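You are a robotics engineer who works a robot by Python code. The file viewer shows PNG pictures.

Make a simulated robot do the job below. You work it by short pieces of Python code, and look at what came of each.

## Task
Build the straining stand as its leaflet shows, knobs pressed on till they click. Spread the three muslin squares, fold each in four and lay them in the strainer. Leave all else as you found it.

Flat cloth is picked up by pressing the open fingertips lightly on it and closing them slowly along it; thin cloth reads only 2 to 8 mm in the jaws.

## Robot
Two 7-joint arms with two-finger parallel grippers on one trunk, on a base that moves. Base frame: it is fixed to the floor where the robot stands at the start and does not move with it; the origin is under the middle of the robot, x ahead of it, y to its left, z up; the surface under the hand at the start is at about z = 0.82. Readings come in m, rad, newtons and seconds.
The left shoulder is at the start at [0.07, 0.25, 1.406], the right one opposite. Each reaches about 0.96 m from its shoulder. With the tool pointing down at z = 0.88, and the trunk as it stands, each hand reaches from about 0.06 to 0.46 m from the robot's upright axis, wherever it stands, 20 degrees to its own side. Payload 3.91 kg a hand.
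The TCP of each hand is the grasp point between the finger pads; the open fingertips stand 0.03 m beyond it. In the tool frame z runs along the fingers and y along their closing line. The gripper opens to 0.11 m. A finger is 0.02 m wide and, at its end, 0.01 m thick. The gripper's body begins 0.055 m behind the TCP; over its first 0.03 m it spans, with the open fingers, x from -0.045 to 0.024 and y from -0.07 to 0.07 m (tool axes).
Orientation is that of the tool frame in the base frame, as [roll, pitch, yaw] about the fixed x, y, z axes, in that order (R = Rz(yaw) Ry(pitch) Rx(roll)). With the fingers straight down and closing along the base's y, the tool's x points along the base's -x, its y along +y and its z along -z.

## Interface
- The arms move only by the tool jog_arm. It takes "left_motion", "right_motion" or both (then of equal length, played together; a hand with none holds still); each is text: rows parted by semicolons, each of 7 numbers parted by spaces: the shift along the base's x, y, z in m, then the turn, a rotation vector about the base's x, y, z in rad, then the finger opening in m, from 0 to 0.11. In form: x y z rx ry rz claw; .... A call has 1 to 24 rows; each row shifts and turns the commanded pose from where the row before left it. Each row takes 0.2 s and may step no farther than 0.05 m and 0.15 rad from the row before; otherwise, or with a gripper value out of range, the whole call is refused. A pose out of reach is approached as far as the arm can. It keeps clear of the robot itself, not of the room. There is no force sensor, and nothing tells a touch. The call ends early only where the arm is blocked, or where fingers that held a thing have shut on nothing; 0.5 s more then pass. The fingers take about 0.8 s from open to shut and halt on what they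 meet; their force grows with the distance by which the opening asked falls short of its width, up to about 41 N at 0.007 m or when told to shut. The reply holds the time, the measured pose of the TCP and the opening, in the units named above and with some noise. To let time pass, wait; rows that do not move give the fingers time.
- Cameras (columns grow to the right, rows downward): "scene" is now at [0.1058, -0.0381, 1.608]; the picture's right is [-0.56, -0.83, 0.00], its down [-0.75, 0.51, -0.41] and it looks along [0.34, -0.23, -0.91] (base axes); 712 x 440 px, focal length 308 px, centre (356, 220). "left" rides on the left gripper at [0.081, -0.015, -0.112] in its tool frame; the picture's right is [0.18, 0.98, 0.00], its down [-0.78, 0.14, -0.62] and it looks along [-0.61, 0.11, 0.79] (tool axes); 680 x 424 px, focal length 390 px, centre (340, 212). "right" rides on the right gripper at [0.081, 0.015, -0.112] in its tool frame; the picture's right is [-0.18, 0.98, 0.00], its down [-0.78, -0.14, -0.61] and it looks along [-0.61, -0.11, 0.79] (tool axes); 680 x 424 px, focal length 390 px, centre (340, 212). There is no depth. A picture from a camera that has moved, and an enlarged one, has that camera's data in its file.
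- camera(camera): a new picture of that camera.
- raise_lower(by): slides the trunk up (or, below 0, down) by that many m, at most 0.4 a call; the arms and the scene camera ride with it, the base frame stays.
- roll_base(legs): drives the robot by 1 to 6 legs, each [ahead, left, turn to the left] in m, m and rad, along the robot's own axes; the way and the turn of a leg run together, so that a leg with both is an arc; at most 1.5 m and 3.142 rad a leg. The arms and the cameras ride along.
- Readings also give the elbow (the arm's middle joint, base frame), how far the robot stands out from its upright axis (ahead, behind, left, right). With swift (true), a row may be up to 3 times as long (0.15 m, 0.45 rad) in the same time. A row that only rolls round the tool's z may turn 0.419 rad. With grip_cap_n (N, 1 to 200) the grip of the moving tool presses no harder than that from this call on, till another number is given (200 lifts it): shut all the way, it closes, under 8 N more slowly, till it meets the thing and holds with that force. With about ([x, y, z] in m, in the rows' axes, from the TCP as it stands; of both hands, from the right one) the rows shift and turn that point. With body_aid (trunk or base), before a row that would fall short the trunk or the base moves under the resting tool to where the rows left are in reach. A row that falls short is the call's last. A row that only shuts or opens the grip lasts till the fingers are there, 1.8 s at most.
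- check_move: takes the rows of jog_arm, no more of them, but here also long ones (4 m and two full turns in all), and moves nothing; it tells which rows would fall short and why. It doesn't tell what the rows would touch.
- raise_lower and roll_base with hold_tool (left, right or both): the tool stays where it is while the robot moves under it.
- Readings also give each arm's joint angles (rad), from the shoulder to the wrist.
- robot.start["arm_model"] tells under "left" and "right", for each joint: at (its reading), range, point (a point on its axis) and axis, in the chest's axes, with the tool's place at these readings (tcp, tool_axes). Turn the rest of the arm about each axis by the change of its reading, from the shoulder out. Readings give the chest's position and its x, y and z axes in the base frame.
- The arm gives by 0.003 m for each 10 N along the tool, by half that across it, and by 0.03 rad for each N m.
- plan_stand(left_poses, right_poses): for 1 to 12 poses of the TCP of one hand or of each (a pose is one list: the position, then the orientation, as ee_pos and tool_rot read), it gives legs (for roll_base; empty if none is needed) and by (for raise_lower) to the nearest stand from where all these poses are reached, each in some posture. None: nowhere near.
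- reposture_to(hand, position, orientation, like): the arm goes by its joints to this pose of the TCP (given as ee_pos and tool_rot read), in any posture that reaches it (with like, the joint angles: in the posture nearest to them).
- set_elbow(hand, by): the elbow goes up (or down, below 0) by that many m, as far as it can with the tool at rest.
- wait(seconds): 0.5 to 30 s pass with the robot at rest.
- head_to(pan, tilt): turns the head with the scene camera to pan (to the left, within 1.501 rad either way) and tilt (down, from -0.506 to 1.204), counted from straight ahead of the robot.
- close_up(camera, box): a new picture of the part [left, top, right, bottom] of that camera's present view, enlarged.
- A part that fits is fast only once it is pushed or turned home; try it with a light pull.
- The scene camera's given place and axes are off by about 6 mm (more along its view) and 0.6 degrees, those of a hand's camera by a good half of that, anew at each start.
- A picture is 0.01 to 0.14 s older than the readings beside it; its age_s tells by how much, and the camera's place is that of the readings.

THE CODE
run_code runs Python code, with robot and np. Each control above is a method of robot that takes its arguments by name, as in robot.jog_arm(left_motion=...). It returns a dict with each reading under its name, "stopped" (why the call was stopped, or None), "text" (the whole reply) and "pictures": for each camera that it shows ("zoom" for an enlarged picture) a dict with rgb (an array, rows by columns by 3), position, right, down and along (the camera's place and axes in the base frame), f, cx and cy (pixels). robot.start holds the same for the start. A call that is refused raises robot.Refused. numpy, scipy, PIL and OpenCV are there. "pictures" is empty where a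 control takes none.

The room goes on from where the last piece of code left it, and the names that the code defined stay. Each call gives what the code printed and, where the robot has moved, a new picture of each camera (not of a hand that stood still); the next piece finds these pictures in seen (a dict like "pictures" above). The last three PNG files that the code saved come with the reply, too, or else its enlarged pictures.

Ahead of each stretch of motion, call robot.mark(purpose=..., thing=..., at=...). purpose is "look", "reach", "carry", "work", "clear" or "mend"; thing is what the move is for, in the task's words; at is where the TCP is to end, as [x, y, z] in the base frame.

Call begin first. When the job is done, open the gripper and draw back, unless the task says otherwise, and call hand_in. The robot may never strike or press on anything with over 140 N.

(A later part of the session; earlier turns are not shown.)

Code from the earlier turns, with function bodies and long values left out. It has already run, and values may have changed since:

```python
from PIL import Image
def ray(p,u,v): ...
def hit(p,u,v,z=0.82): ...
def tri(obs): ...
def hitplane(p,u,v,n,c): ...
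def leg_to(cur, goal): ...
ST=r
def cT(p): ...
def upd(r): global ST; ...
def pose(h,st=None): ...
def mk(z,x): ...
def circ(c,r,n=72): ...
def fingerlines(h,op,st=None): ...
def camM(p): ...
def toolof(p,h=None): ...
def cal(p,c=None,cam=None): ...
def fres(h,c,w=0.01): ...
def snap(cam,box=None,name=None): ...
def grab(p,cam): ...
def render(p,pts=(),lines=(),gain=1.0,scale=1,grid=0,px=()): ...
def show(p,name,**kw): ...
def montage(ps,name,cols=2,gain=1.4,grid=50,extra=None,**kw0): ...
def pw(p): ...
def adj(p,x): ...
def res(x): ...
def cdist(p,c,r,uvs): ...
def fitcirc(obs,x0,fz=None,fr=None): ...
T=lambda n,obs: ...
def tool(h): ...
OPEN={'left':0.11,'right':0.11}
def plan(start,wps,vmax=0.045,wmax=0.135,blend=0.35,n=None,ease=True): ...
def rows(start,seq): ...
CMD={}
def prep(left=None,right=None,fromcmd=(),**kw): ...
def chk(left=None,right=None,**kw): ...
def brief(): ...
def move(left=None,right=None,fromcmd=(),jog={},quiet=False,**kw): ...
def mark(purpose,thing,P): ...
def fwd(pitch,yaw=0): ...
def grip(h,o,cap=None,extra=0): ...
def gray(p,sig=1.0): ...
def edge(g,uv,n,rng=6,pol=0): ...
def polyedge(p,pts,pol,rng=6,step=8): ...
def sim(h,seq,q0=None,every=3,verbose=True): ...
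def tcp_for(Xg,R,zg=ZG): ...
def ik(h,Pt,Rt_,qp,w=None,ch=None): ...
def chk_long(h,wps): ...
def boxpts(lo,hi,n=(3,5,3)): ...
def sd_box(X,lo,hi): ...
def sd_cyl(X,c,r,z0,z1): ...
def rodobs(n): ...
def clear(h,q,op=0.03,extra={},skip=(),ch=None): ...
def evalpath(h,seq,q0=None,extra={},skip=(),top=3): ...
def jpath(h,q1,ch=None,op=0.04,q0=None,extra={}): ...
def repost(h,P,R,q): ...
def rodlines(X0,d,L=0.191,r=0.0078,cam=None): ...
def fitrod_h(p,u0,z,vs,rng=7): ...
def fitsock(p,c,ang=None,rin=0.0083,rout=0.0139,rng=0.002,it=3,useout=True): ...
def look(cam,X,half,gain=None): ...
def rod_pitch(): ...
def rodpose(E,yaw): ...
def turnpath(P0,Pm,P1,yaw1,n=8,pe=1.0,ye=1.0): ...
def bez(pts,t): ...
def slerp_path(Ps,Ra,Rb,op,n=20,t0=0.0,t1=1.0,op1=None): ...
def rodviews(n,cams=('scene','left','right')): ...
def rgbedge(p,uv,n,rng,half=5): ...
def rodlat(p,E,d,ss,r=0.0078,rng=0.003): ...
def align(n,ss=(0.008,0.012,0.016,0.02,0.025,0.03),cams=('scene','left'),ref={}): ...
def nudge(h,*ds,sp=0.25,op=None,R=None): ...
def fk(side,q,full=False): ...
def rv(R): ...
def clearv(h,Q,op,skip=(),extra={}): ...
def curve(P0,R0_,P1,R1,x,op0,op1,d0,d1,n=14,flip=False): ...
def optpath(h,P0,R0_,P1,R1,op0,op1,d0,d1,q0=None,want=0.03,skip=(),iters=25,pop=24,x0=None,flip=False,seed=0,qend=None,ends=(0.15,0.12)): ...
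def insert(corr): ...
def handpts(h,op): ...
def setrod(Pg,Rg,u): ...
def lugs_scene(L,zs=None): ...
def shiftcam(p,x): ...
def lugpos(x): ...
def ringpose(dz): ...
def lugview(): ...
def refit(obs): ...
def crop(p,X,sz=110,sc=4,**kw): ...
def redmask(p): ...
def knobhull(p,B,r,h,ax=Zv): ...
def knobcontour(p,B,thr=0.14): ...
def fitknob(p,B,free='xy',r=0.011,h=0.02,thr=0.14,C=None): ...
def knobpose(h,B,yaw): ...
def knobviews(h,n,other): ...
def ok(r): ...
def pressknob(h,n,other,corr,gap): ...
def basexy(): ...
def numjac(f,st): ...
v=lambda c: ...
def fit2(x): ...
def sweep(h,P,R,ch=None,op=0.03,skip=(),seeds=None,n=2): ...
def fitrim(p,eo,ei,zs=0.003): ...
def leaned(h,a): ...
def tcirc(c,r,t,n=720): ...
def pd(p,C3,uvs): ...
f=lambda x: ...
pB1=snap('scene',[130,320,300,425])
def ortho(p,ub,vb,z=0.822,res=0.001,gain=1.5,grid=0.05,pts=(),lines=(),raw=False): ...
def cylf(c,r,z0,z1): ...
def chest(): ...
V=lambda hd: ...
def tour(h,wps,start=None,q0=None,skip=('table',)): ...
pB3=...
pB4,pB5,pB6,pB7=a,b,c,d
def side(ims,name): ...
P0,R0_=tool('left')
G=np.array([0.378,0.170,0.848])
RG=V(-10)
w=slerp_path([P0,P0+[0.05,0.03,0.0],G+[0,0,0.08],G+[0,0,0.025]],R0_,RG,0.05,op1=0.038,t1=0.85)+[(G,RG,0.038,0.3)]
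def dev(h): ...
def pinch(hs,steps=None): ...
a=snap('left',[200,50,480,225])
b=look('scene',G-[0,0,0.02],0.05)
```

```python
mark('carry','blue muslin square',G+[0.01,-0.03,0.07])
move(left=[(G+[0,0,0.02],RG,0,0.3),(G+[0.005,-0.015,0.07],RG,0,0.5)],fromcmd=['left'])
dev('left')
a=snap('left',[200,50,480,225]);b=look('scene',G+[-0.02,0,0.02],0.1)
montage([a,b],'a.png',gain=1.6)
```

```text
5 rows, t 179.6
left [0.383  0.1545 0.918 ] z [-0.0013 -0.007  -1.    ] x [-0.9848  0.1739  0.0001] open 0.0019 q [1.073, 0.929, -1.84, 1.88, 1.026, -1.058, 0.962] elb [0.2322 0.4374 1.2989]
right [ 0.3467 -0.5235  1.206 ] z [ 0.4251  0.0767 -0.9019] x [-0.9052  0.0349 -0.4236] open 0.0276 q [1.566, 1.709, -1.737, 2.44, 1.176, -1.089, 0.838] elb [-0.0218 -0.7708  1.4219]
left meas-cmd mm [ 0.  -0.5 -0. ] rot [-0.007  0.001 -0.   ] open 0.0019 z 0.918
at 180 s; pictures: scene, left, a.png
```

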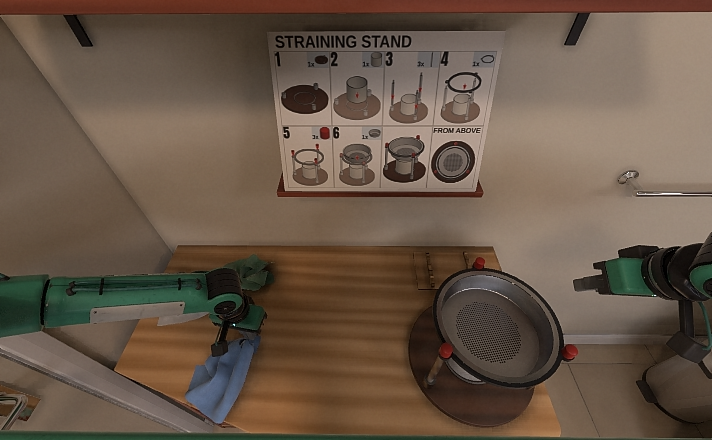

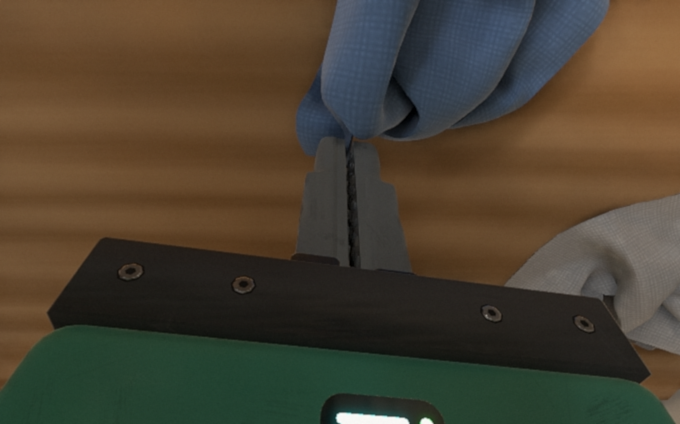

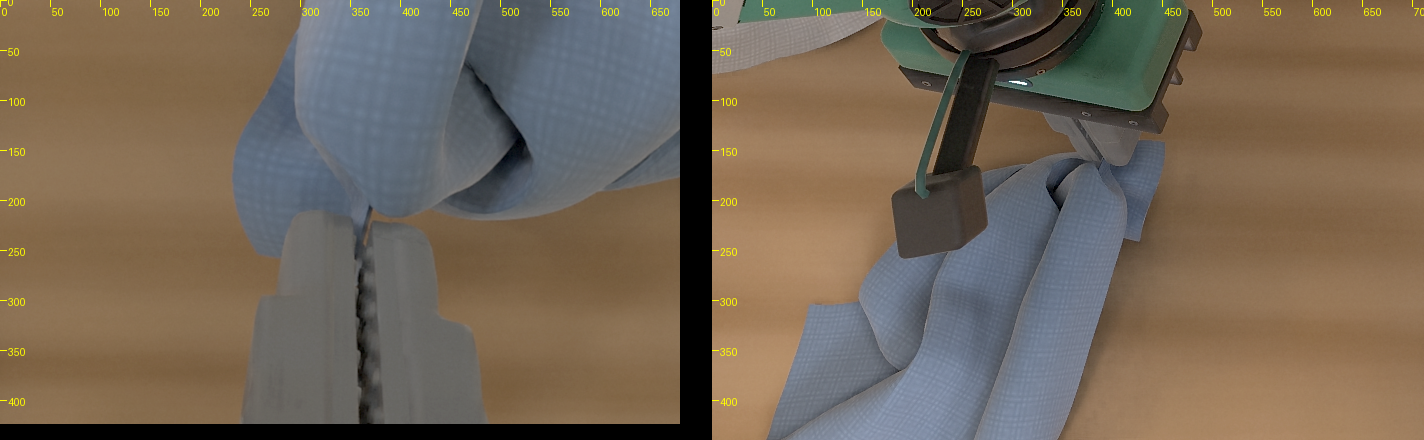

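```python
P0,R0_=CMD['left'];P1=np.array([0.46,-0.02,1.20])
w=slerp_path([P0,P0+[0.0,-0.02,0.12],P1+[-0.04,0.08,-0.03],P1],R0_,V(0),0.0)
evalpath('left',plan((P0,R0_,0.0),w),top=3)
mark('work','blue muslin square',P1)
move(left=w,fromcmd=['left'],vmax=0.032)
a=snap('left');b=look('scene',[0.46,-0.02,1.02],0.17)
H1=b
show(b,'a.png',gain=1.6,scale=1.6,grid=50)
```

```text
rows 9 err 0.000 jmargin [1.48 0.99 0.74 0.43 1.37 0.45 1.67] qend [ 1.48  0.58 -1.56  1.92  1.49 -1.56  1.33] elb [0.35 0.33 1.4 ] [(('upper', 'lwall'), 0.044), (('fore', 'lwall'), 0.058), (('fore', 'shelf'), 0.091)]
13 rows, t 182.7
left [ 0.4605 -0.0207  1.2002] z [-0.0005 -0.0071 -1.    ] x [-1.     -0.0052  0.0005] open 0.0017 q [1.478, 0.593, -1.546, 1.932, 1.489, -1.566, 1.34] elb [0.3521 0.3359 1.394 ]
right [ 0.3466 -0.5241  1.2059] z [ 0.4252  0.077  -0.9018] x [-0.9051  0.0354 -0.4238] open 0.0276 q [1.564, 1.709, -1.737, 2.443, 1.175, -1.089, 0.84] elb [-0.0228 -0.7714  1.4229]
at 185 s; pictures: scene, left, a.png
```

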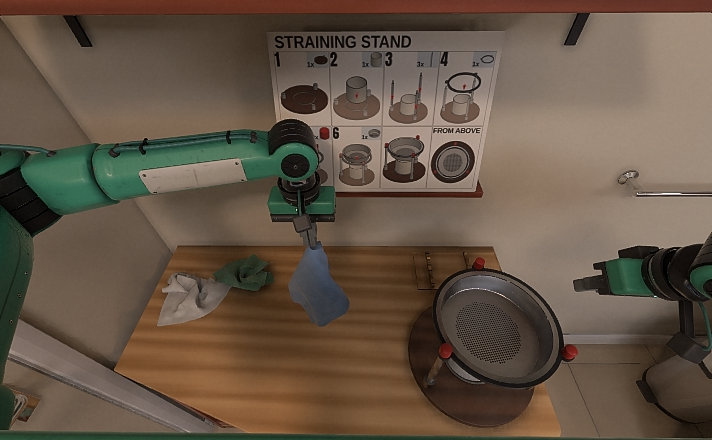

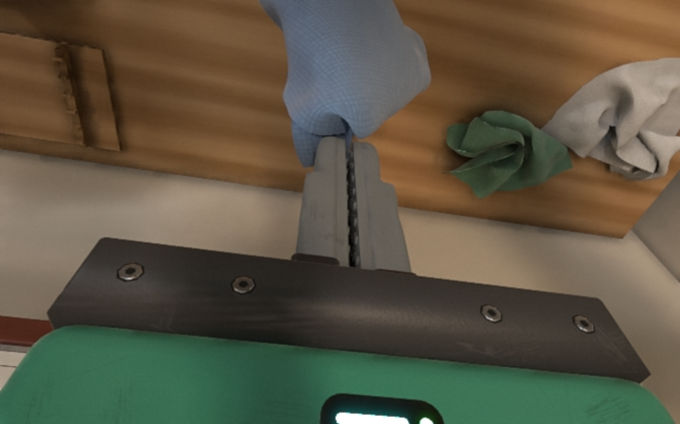

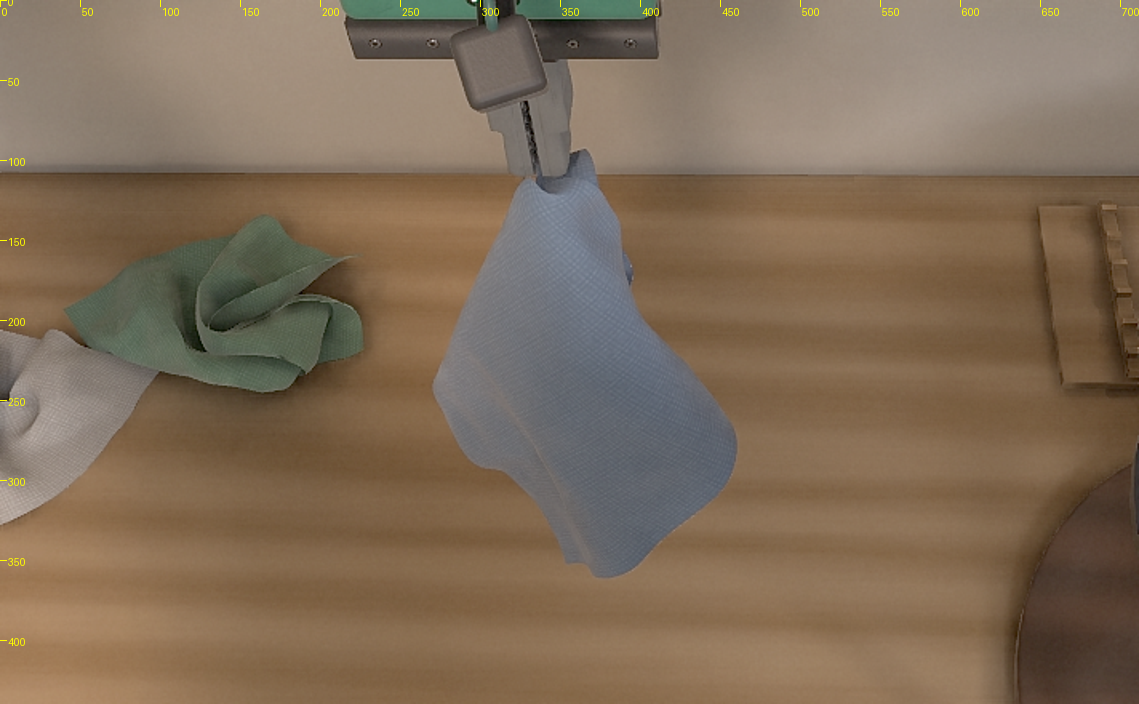

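```python
H2=snap('scene',[245,238,390,328])
H3=snap('left',[220,0,500,175])
montage([H2,H3],'a.png',gain=1.6,cols=1,scale=1.5)
def hitu(p,uv,u): 
    d=ray(p,*uv);return p['position']+d*(u-p['position'][0])/d[0]
for uv in [(378,360),(460,280),(270,240),(335,112)]: print(uv,hitu(H1,uv,0.46))
```

```text
(378, 360) [ 0.46   -0.0153  0.7623]
(460, 280) [ 0.46   -0.0986  0.9254]
(270, 240) [0.46   0.0527 0.989 ]
(335, 112) [ 0.46   -0.019   1.1563]
at 189 s; pictures: a.png
```

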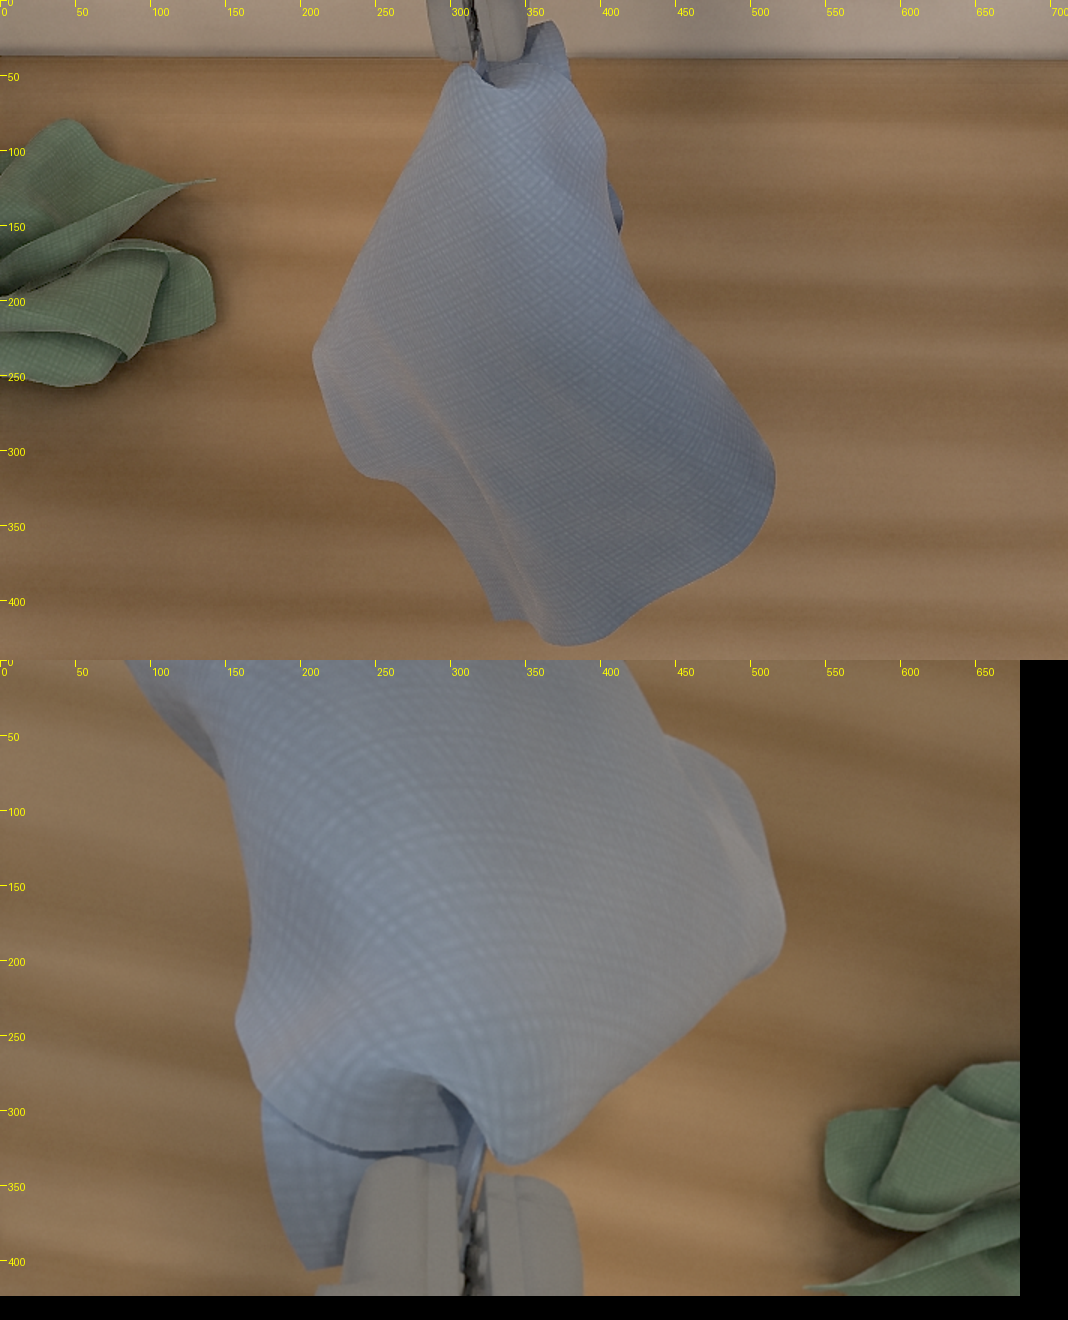

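```python
H2=snap('scene',[245,238,390,328]);H3=snap('left',[220,0,500,175])
print(tri([(H2,(208,238)),(H3,(522,180))]))
print(tri([(H2,(240,316)),(H3,(490,72))]))
print(tri([(H2,(367,13)),(H3,(205,405))]))
T0=tool('left')[0]-[0,0,0.03]
for uv in [(330,412),(380,430),(515,320),(495,368),(208,238)]:
    d=ray(H2,*uv);o=H2['position']
    print(uv,[( (o+d*(z-o[2])/d[2]).round(3),round(np.linalg.norm(o+d*(z-o[2])/d[2]-T0),3)) for z in (0.85,0.9,0.95,1.0)])
montage([H2,H3],'a.png',gain=1.6,cols=2)
```

```text
(array([0.4724, 0.0594, 0.9797]), [array([-1.6, -0.4]), array([-2.3, -0.8])])
(array([0.447, 0.045, 0.946]), [array([-2.6, -0.2]), array([-3.6, -0.7])])
(array([ 0.4756, -0.0378,  1.1567]), [array([-1.3,  1.2]), array([-3.1,  2.4])])
(330, 412) [(array([0.44 , 0.007, 0.85 ]), np.float64(0.322)), (array([ 0.417, -0.001,  0.9  ]), np.float64(0.274)), (array([ 0.394, -0.009,  0.95 ]), np.float64(0.23)), (array([ 0.371, -0.017,  1.   ]), np.float64(0.192))]
(380, 430) [(array([ 0.43 , -0.022,  0.85 ]), np.float64(0.322)), (array([ 0.407, -0.028,  0.9  ]), np.float64(0.275)), (array([ 0.385, -0.034,  0.95 ]), np.float64(0.233)), (array([ 0.363, -0.04 ,  1.   ]), np.float64(0.197))]
(515, 320) [(array([ 0.496, -0.094,  0.85 ]), np.float64(0.33)), (array([ 0.47 , -0.096,  0.9  ]), np.float64(0.281)), (array([ 0.444, -0.098,  0.95 ]), np.float64(0.234)), (array([ 0.418, -0.099,  1.   ]), np.float64(0.192))]
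(495, 368) [(array([ 0.467, -0.084,  0.85 ]), np.float64(0.326)), (array([ 0.442, -0.086,  0.9  ]), np.float64(0.278)), (array([ 0.418, -0.088,  0.95 ]), np.float64(0.234)), (array([ 0.393, -0.091,  1.   ]), np.float64(0.196))]
(208, 238) [(array([0.549, 0.093, 0.85 ]), np.float64(0.351)), (array([0.519, 0.08 , 0.9  ]), np.float64(0.294)), (array([0.49 , 0.067, 0.95 ]), np.float64(0.239)), (array([0.46 , 0.053, 1.   ]), np.float64(0.185))]
at 189 s; pictures: a.png
```

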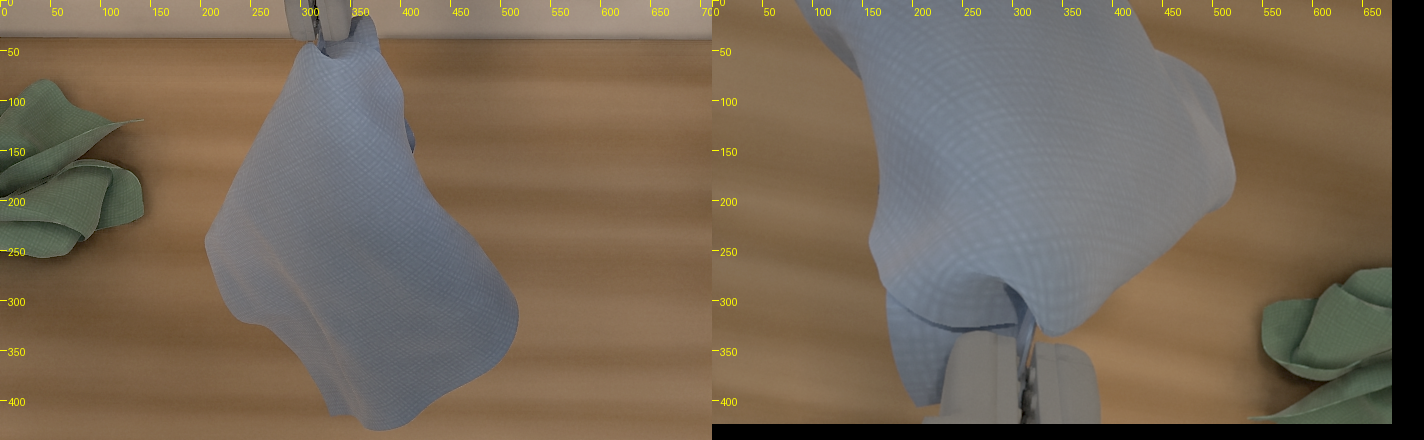

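```python
P0,R0_=CMD['left'];A_=np.array([0.495,-0.06,1.15]);B_=np.array([0.275,0.155,0.865])
w=[(np.array([0.485,-0.05,1.18]),V(-25),0.0),(A_,V(-45),0.0,0.8)]+[(bez([A_,A_+[-0.03,0.03,-0.08],B_+[0.09,-0.09,0.05],B_],t),V(-45),0.0,0.7) for t in np.linspace(0,1,13)[1:]]
evalpath('left',plan((P0,R0_,0.0),w),top=4,skip=('table',))
mark('work','blue muslin square',B_)
move(left=w,fromcmd=['left'])
b=look('scene',[0.39,0.04,0.82],0.17);H4=b
show(b,'a.png',gain=1.6,scale=1.6,grid=50)
```

```text
rows 21 err 0.000 jmargin [1.49 0.86 0.59 0.53 1.38 0.45 1.75] qend [ 0.94  0.95 -1.98  1.98  0.73 -0.98  0.59] elb [0.21 0.45 1.27] [(('body', 'ledge'), 0.032), (('upper', 'lwall'), 0.043), (('fore', 'lwall'), 0.057), (('body', 'leaflet'), 0.057)]
21 rows, t 193.4
left [0.275  0.1546 0.8652] z [-0.0055 -0.0021 -1.    ] x [-0.712   0.7022  0.0024] open 0.0017 q [0.951, 0.956, -1.983, 1.988, 0.74, -0.977, 0.6] elb [0.206  0.4451 1.2758]
right [ 0.3468 -0.5235  1.2059] z [ 0.425   0.0767 -0.9019] x [-0.9052  0.0351 -0.4236] open 0.0276 q [1.564, 1.707, -1.737, 2.438, 1.175, -1.087, 0.838] elb [-0.0219 -0.7708  1.4221]
at 193 s; pictures: scene, left, a.png
```

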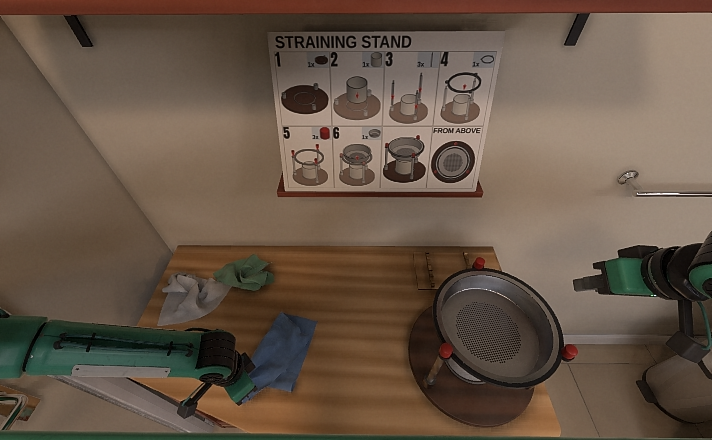

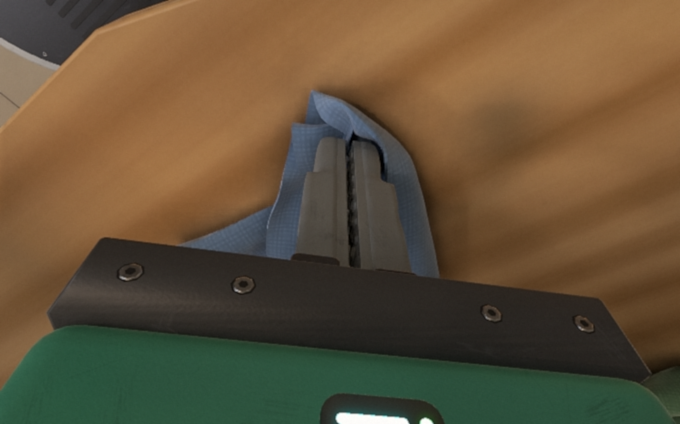

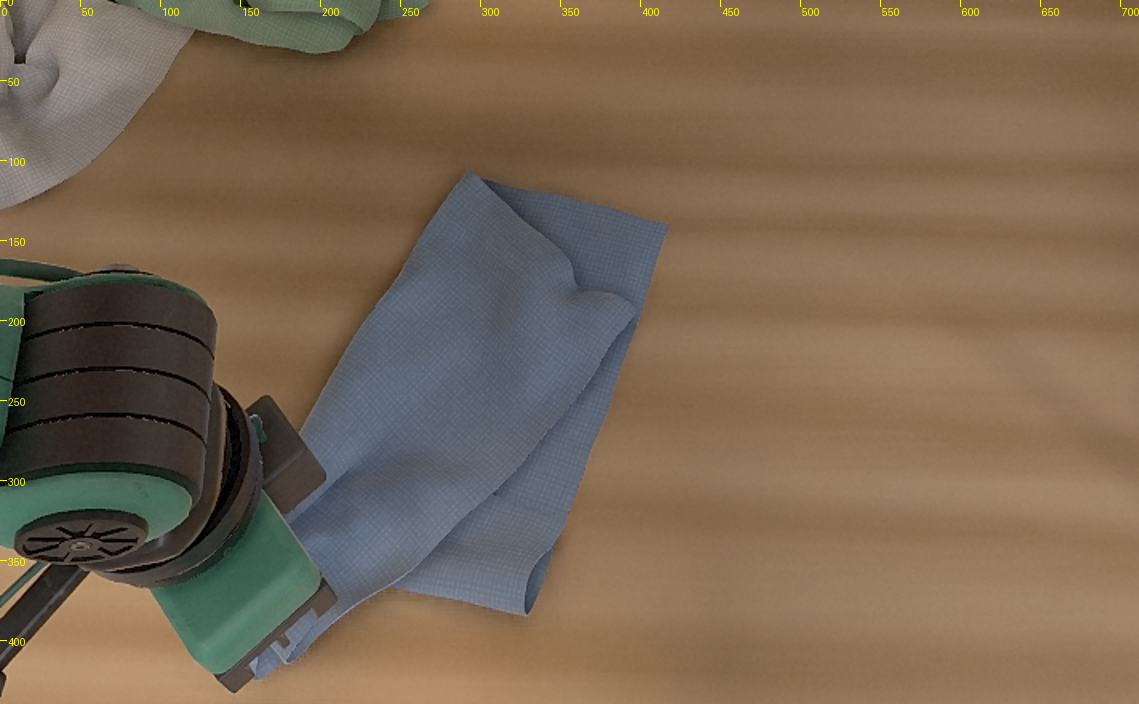

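```python
H5=snap('scene',[205,305,365,410])
side([ortho(H5,(0.22,0.52),(-0.04,0.22),z=0.824,res=0.0004,grid=0.02,gain=2.0),render(snap('left',[230,60,470,210]),gain=1.6,grid=50)],'a.png')
show(H5,'b.png',gain=2.0,scale=1.7,grid=50)
```

```text
at 193 s; pictures: a.png, b.png
```

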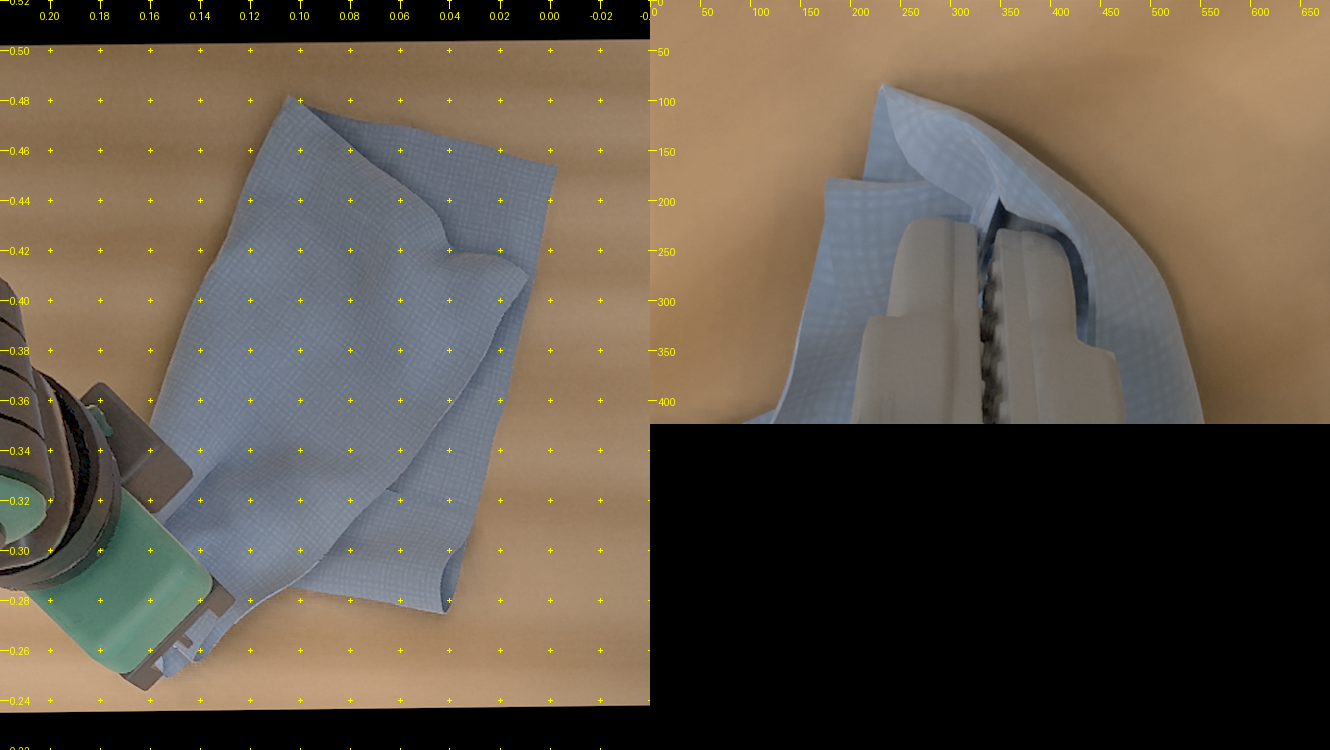

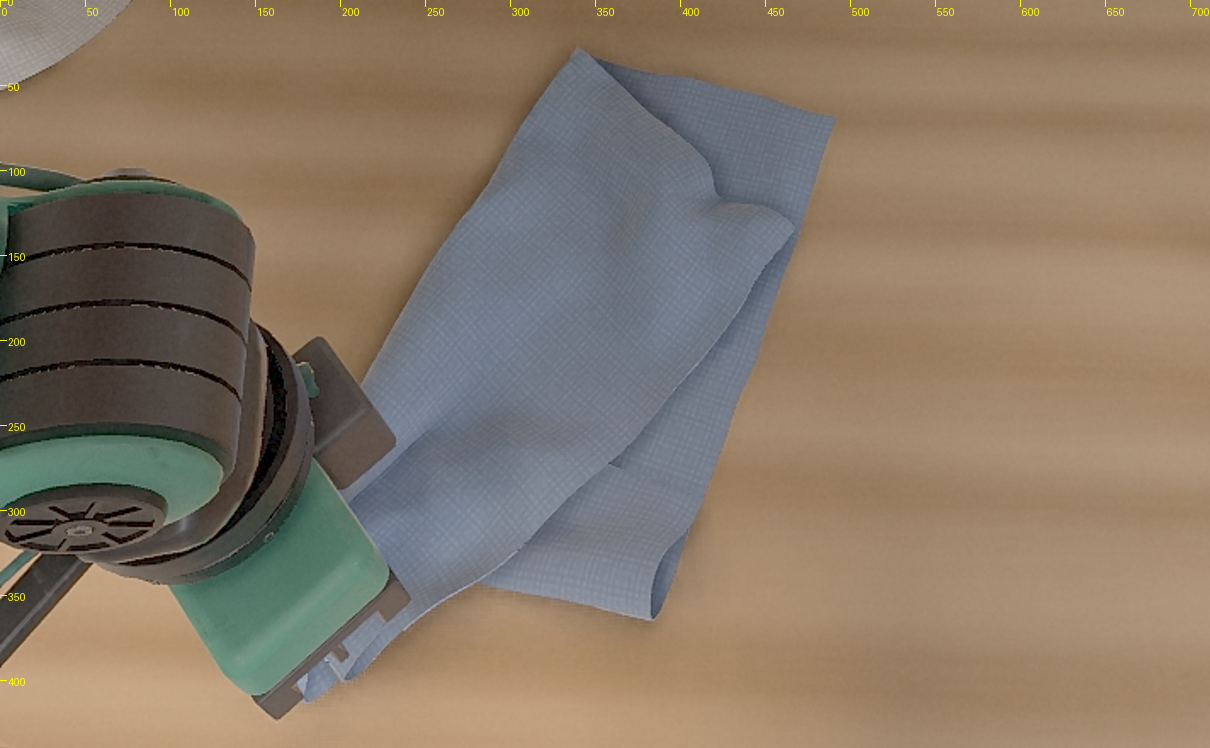

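```python
P0,R0_=tool('right');P1=np.array([0.408,0.026,0.895])
w=slerp_path([P0,P0+[0.05,0.25,0.0],P1+[0.0,-0.08,0.22],P1],R0_,V(148),0.028,op1=0.036,t1=0.9)
evalpath('right',plan((P0,R0_,0.028),w),top=4,skip=('table',))
r=chk(right=w)
if ok(r):
    mark('reach','blue muslin square',P1)
    move(right=w)
    D1=look('right',[0.41,0.025,0.825],0.045);D2=look('scene',[0.41,0.025,0.825],0.05)
    montage([D1,D2],'a.png',gain=1.8)
```

```text
rows 22 err 0.000 jmargin [1.41 0.25 0.5  0.06 1.5  0.83 1.94] qend [ 1.19 -0.15 -2.07  1.21  1.34 -1.05 -1.06] elb [ 0.37 -0.29  1.27] [(('upper', 'shelf'), 0.094), (('fing', 'strainer'), 0.095), (('fing', 'ring'), 0.097), (('fing', 'r2'), 0.098)]
22 rows: every row is in reach
22 rows, t 198.8
left [0.2749 0.1557 0.8645] z [-0.0056 -0.0034 -1.    ] x [-0.7119  0.7022  0.0016] open 0.0017 q [0.953, 0.956, -1.986, 1.993, 0.735, -0.979, 0.607] elb [0.206  0.4451 1.2758]
right [0.4087 0.026  0.8949] z [ 0.0033 -0.0051 -1.    ] x [ 0.8477 -0.5305  0.0055] open 0.0367 q [1.201, -0.152, -2.068, 1.23, 1.325, -1.058, -1.038] elb [ 0.3744 -0.2941  1.2739]
at 199 s; pictures: scene, right, a.png
```

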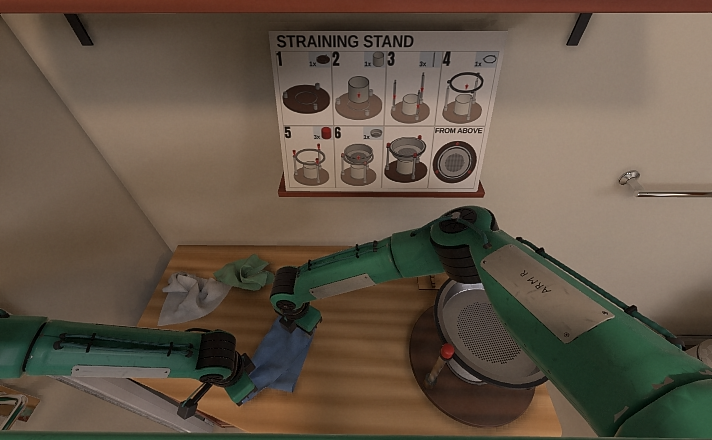

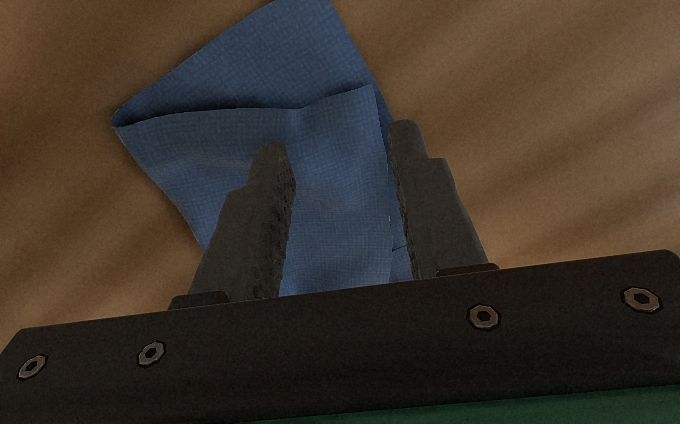

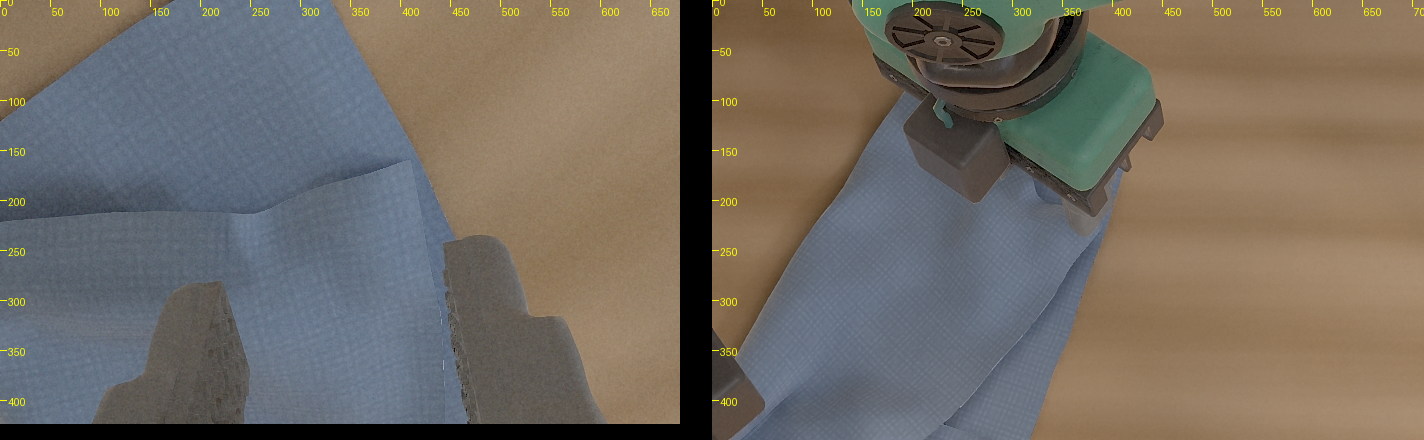

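```python
print('D',tri([(H5,(467,133)),(D1,(409,159))]))
print('kink',tri([(H5,(421,117)),(D1,(252,213))]))
pr=snap('right')
print('fold',tri([(H5,(340,28)),(pr,(111,122))]))
print('A flap edge',tri([(H5,(358,272)),(pr,(392,249))]))
side([ortho(q,(0.34,0.48),(-0.03,0.11),z=0.823,res=0.00025,grid=0.02,gain=2.0,pts=[[0.408,0.026]]) for q in (H5,pr)],'a.png')
```

```text
D (array([0.4091, 0.0079, 0.8261]), [array([1.5, 0.2]), array([-3.7,  3.5])])
kink (array([0.4215, 0.0409, 0.8207]), [array([0.3, 0.2]), array([-1. ,  0.7])])
fold (array([0.4762, 0.1013, 0.833 ]), [array([1. , 1.7]), array([-3.4,  0.3])])
A flap edge (array([0.3243, 0.0638, 0.8232]), [array([3.2, 1.2]), array([-3. ,  1.9])])
at 199 s; pictures: a.png
```

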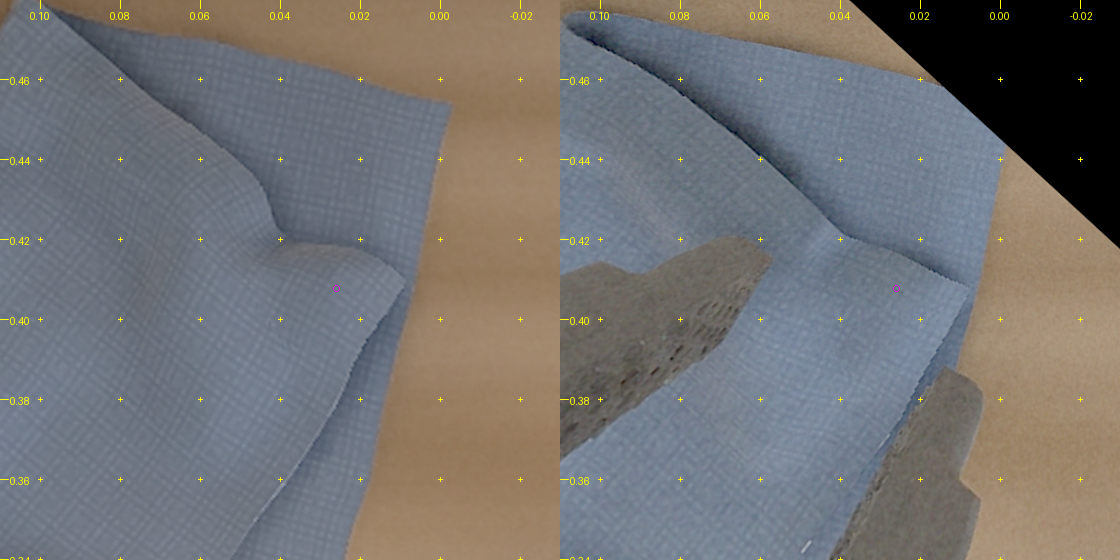

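```python
G=np.array([0.406,0.0355,0.8535]);RG=V(148)
mark('reach','blue muslin square',G)
move(right=[(G+[0,0,0.015],RG,0.032,0.6),(G,RG,0.032,0.2)],quiet=True)
dev('right')
a=snap('right',[200,50,480,225]);b=look('scene',G-[0,0,0.02],0.05)
montage([a,b],'a.png',gain=2.0)
```

```text
right meas-cmd mm [-0.5  0.1 -0.1] rot [ 0.001  0.002 -0.001] open 0.0317 z 0.8534
at 200 s; pictures: scene, right, a.png
```

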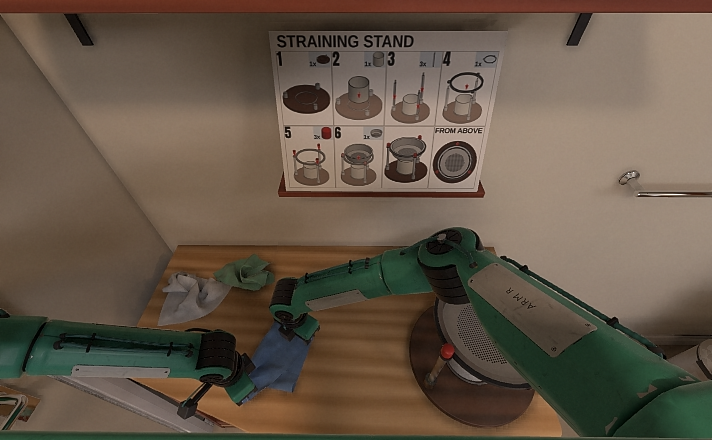

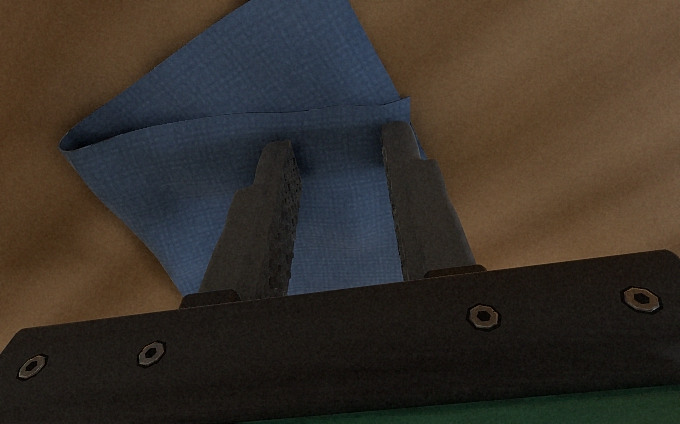

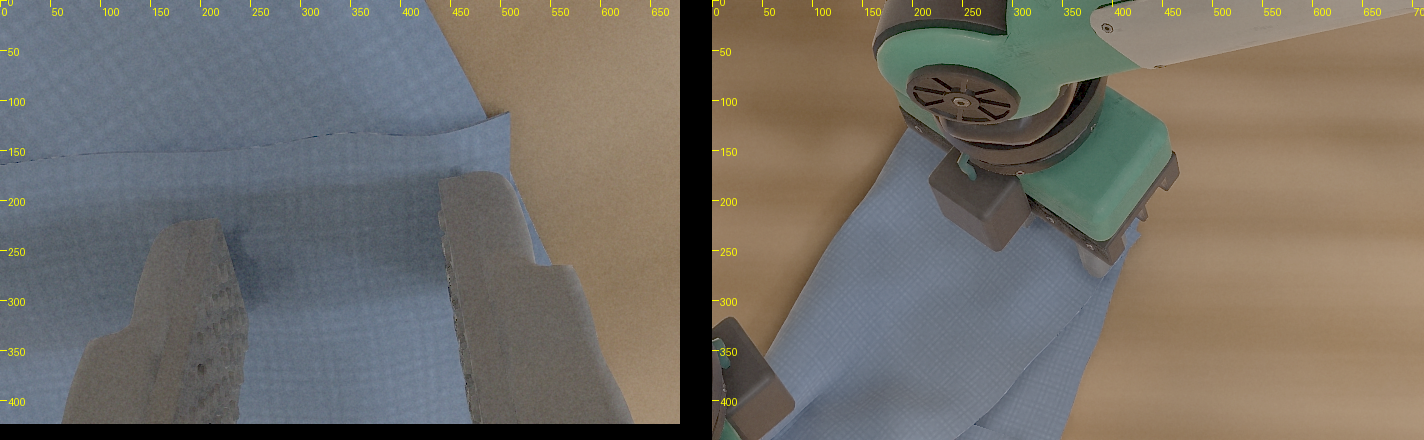

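```python
r=nudge('right',[0,0,-0.0022]);dev('right')
```

```text
right cmd [0.406  0.0355 0.8513] meas-cmd mm [-0.5  0.   0.8] rot [ 0.     0.001 -0.001] open 0.0317 t 200.5
right meas-cmd mm [-0.5  0.   0.8] rot [ 0.     0.001 -0.001] open 0.0317 z 0.8521
at 200 s; pictures: scene
```

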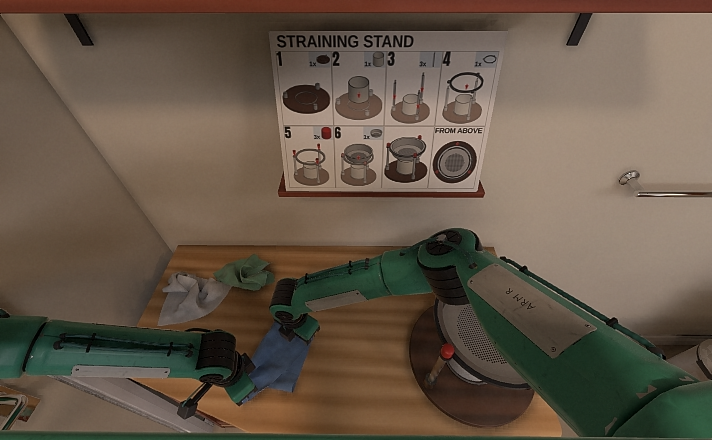

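```python
pinch('right')
a=snap('right',[200,50,480,225]);b=look('scene',G-[0,0,0.02],0.05)
montage([a,b],'a.png',gain=2.0)
```

```text
right meas-cmd mm [-0.6  0.1  0.9] rot [0.003 0.006 0.002] open 0.0019 z 0.8522
t 201.8 None
at 202 s; pictures: scene, right, a.png
```

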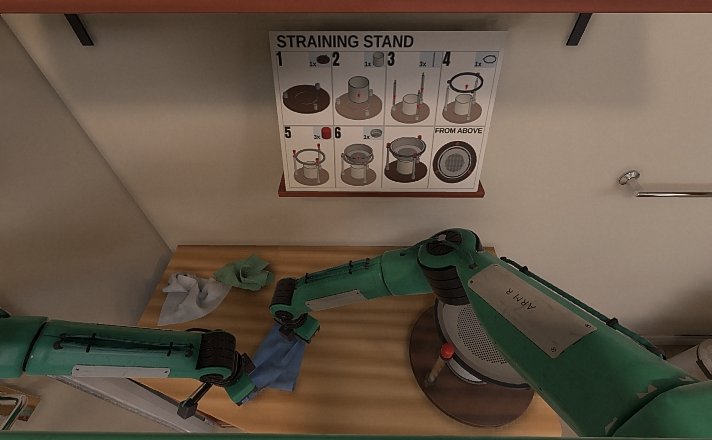

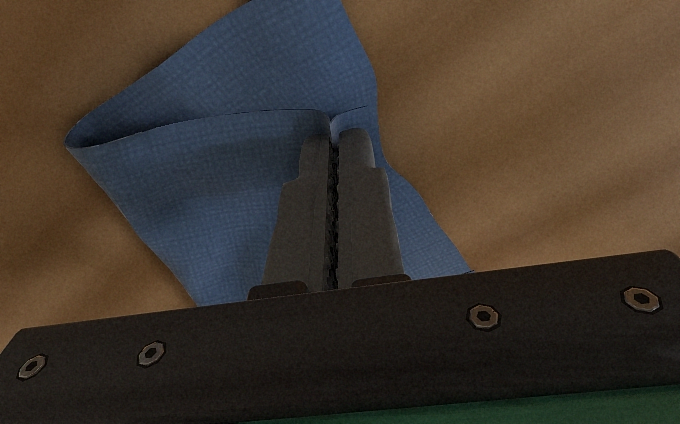

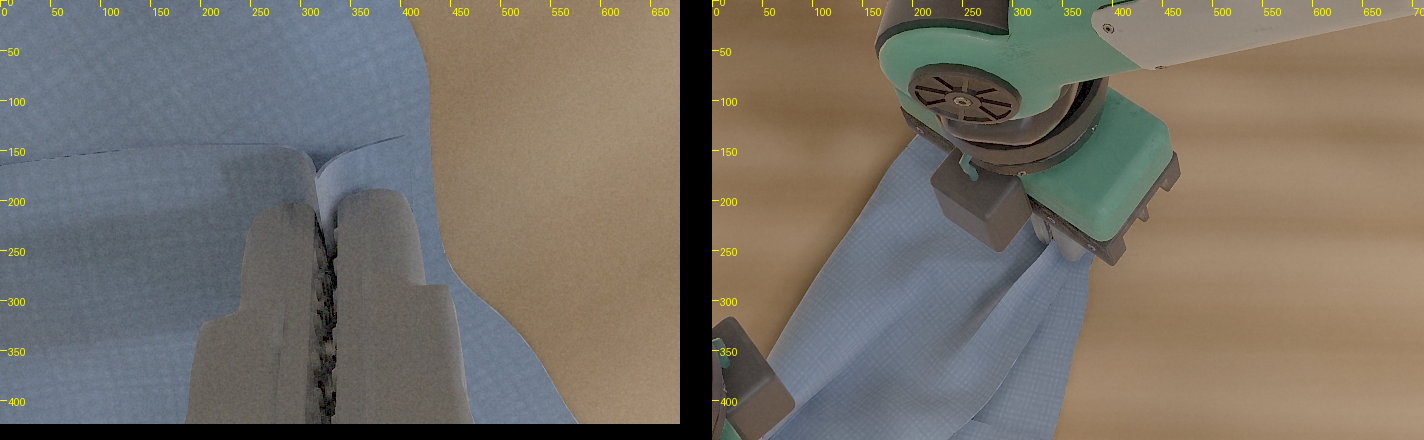

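```python
PL,RL=CMD['left'];PR,RR=CMD['right']
mark('work','blue muslin square',PR+[0,-0.01,0.07])
move(left=[(PL+[0.005,0,0.055],RL,0)],right=[(PR+[0,0,0.015],RR,0,0.4),(PR+[-0.003,-0.012,0.07],V(143),0,0.6)],fromcmd=['left','right'])
a=snap('right');b=look('scene',[0.37,0.07,0.85],0.13)
montage([a,b],'a.png',gain=2.0)
```

```text
4 rows, t 203.7
left [0.2798 0.1542 0.9194] z [-0.0054 -0.0039 -1.    ] x [-0.712   0.7022  0.0011] open 0.0017 q [1.028, 1.019, -1.957, 2.119, 0.803, -1.068, 0.586] elb [0.1994 0.4596 1.3029]
right [0.403  0.0238 0.9214] z [ 0.      0.0046 -1.    ] x [ 0.8003 -0.5996 -0.0027] open 0.0019 q [1.236, -0.119, -2.037, 1.319, 1.318, -1.089, -0.916] elb [ 0.3819 -0.306   1.2869]
at 204 s; pictures: scene, right, left, a.png
```

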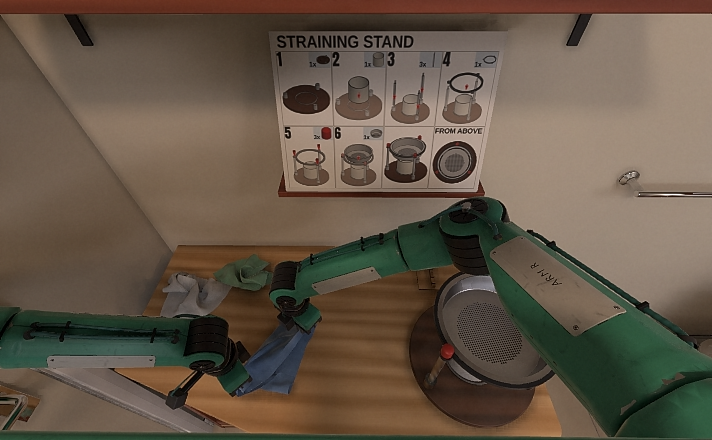

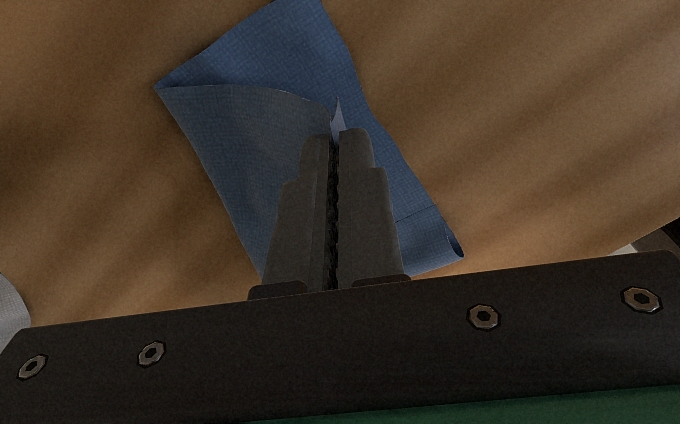

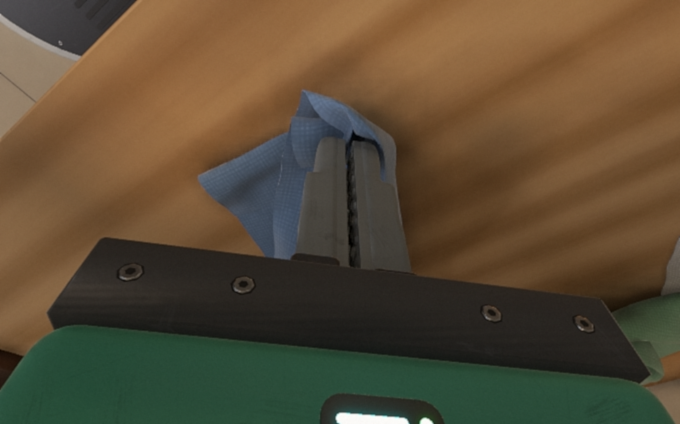

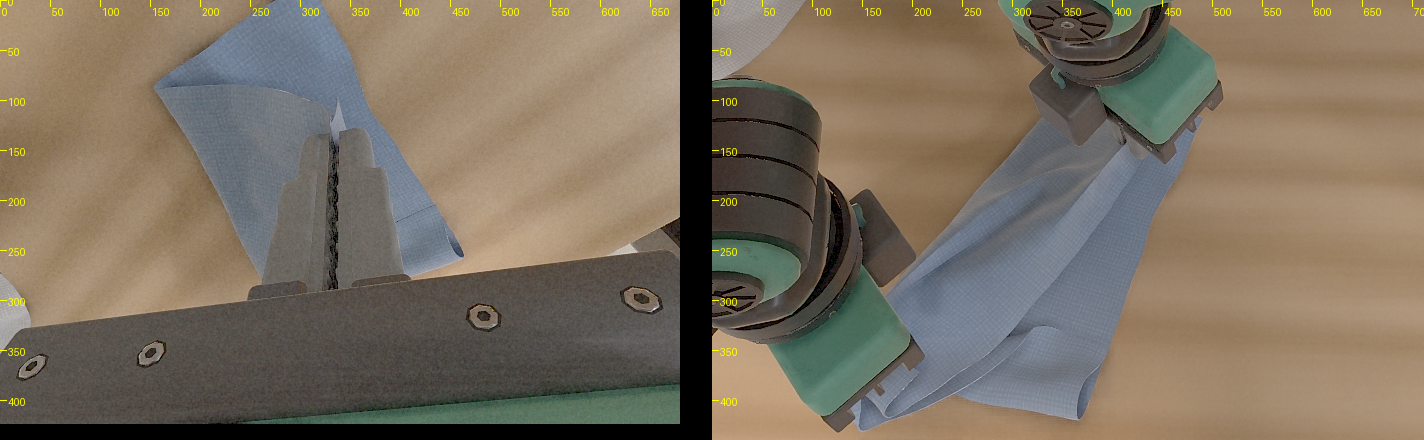

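```python
def pair(cs,angs,ds,op=0.0,sp=1.0,offL=0,offR=0):
    """both hands from centre points, line angle (deg of right->left direction), spacing"""
    L=[];R_=[]
    for c,a,d in zip(cs,angs,ds):
        e=np.array([np.cos(np.radians(a)),np.sin(np.radians(a)),0])
        L.append((np.array(c)+e*d/2,V(a-180+offL),op,sp));R_.append((np.array(c)-e*d/2,V(a+offR),op,sp))
    return L,R_
PL,RL=CMD['left'];PR,RR=CMD['right'];c0=(PL+PR)/2;e=PL-PR;a0=np.degrees(np.arctan2(e[1],e[0]));d0=np.linalg.norm(e);print(c0,a0,d0)
c1=np.array([0.46,0.035,1.125]);ts=np.linspace(0,1,13)[1:]
L,R_=pair([bez([c0,c0+[0.03,-0.02,0.1],c1+[-0.04,0,-0.02],c1],t) for t in ts],a0+(90-a0)*ts,d0+(0.202-d0)*ts)
for h,w in (('left',L),('right',R_)): evalpath(h,plan((*CMD[h],0),w),top=3)
mark('work','blue muslin square',R_[-1][0])
move(left=L,right=R_,fromcmd=['left','right'],vmax=0.03,wmax=0.1)
dev('left');dev('right')
b=look('scene',[0.46,0.035,1.0],0.17);H6=b
show(b,'a.png',gain=1.8,scale=1.6,grid=50)
```

```text
[0.3415 0.0892 0.9206] 133.08709956023765 0.18006371094698675
Traceback (most recent call last):
  File "code143", line 11, in <module>
    for h,w in (('left',L),('right',R_)): evalpath(h,plan((*CMD[h],0),w),top=3)
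                                          ~~~~~~~~^^^^^^^^^^^^^^^^^^^^^^^^^^^^^
  File "code33", line 35, in evalpath
    for d,pn,on in clear(h,q,sq[2],extra,skip)[:5]: best[(pn,on)]=min(best.get((pn,on),9),d)
                   ~~~~~^^^^^^^^^^^^^^^^^^^^^^
  File "code33", line 30, in clear
    for pn,(X,r_) in parts.items(): out.append((float(f(X).min()-r_),pn,on))
                                                      ~^^^
  File "code73", line 9, in <lambda>
    OBST['ring']=lambda X:np.sqrt((np.linalg.norm(X[:,:2]-CEN[:2],axis=1)-RR)**2+(X[:,2]-1.03)**2)-0.009
                                   ~~~~~~~~~~~~~~~~~~~~~~~~~~~~~~~~~~~~~~^~~
ValueError: operands could not be broadcast together with shapes (27,) (3,3)
at 204 s; pictures: none, as the robot has not moved
```

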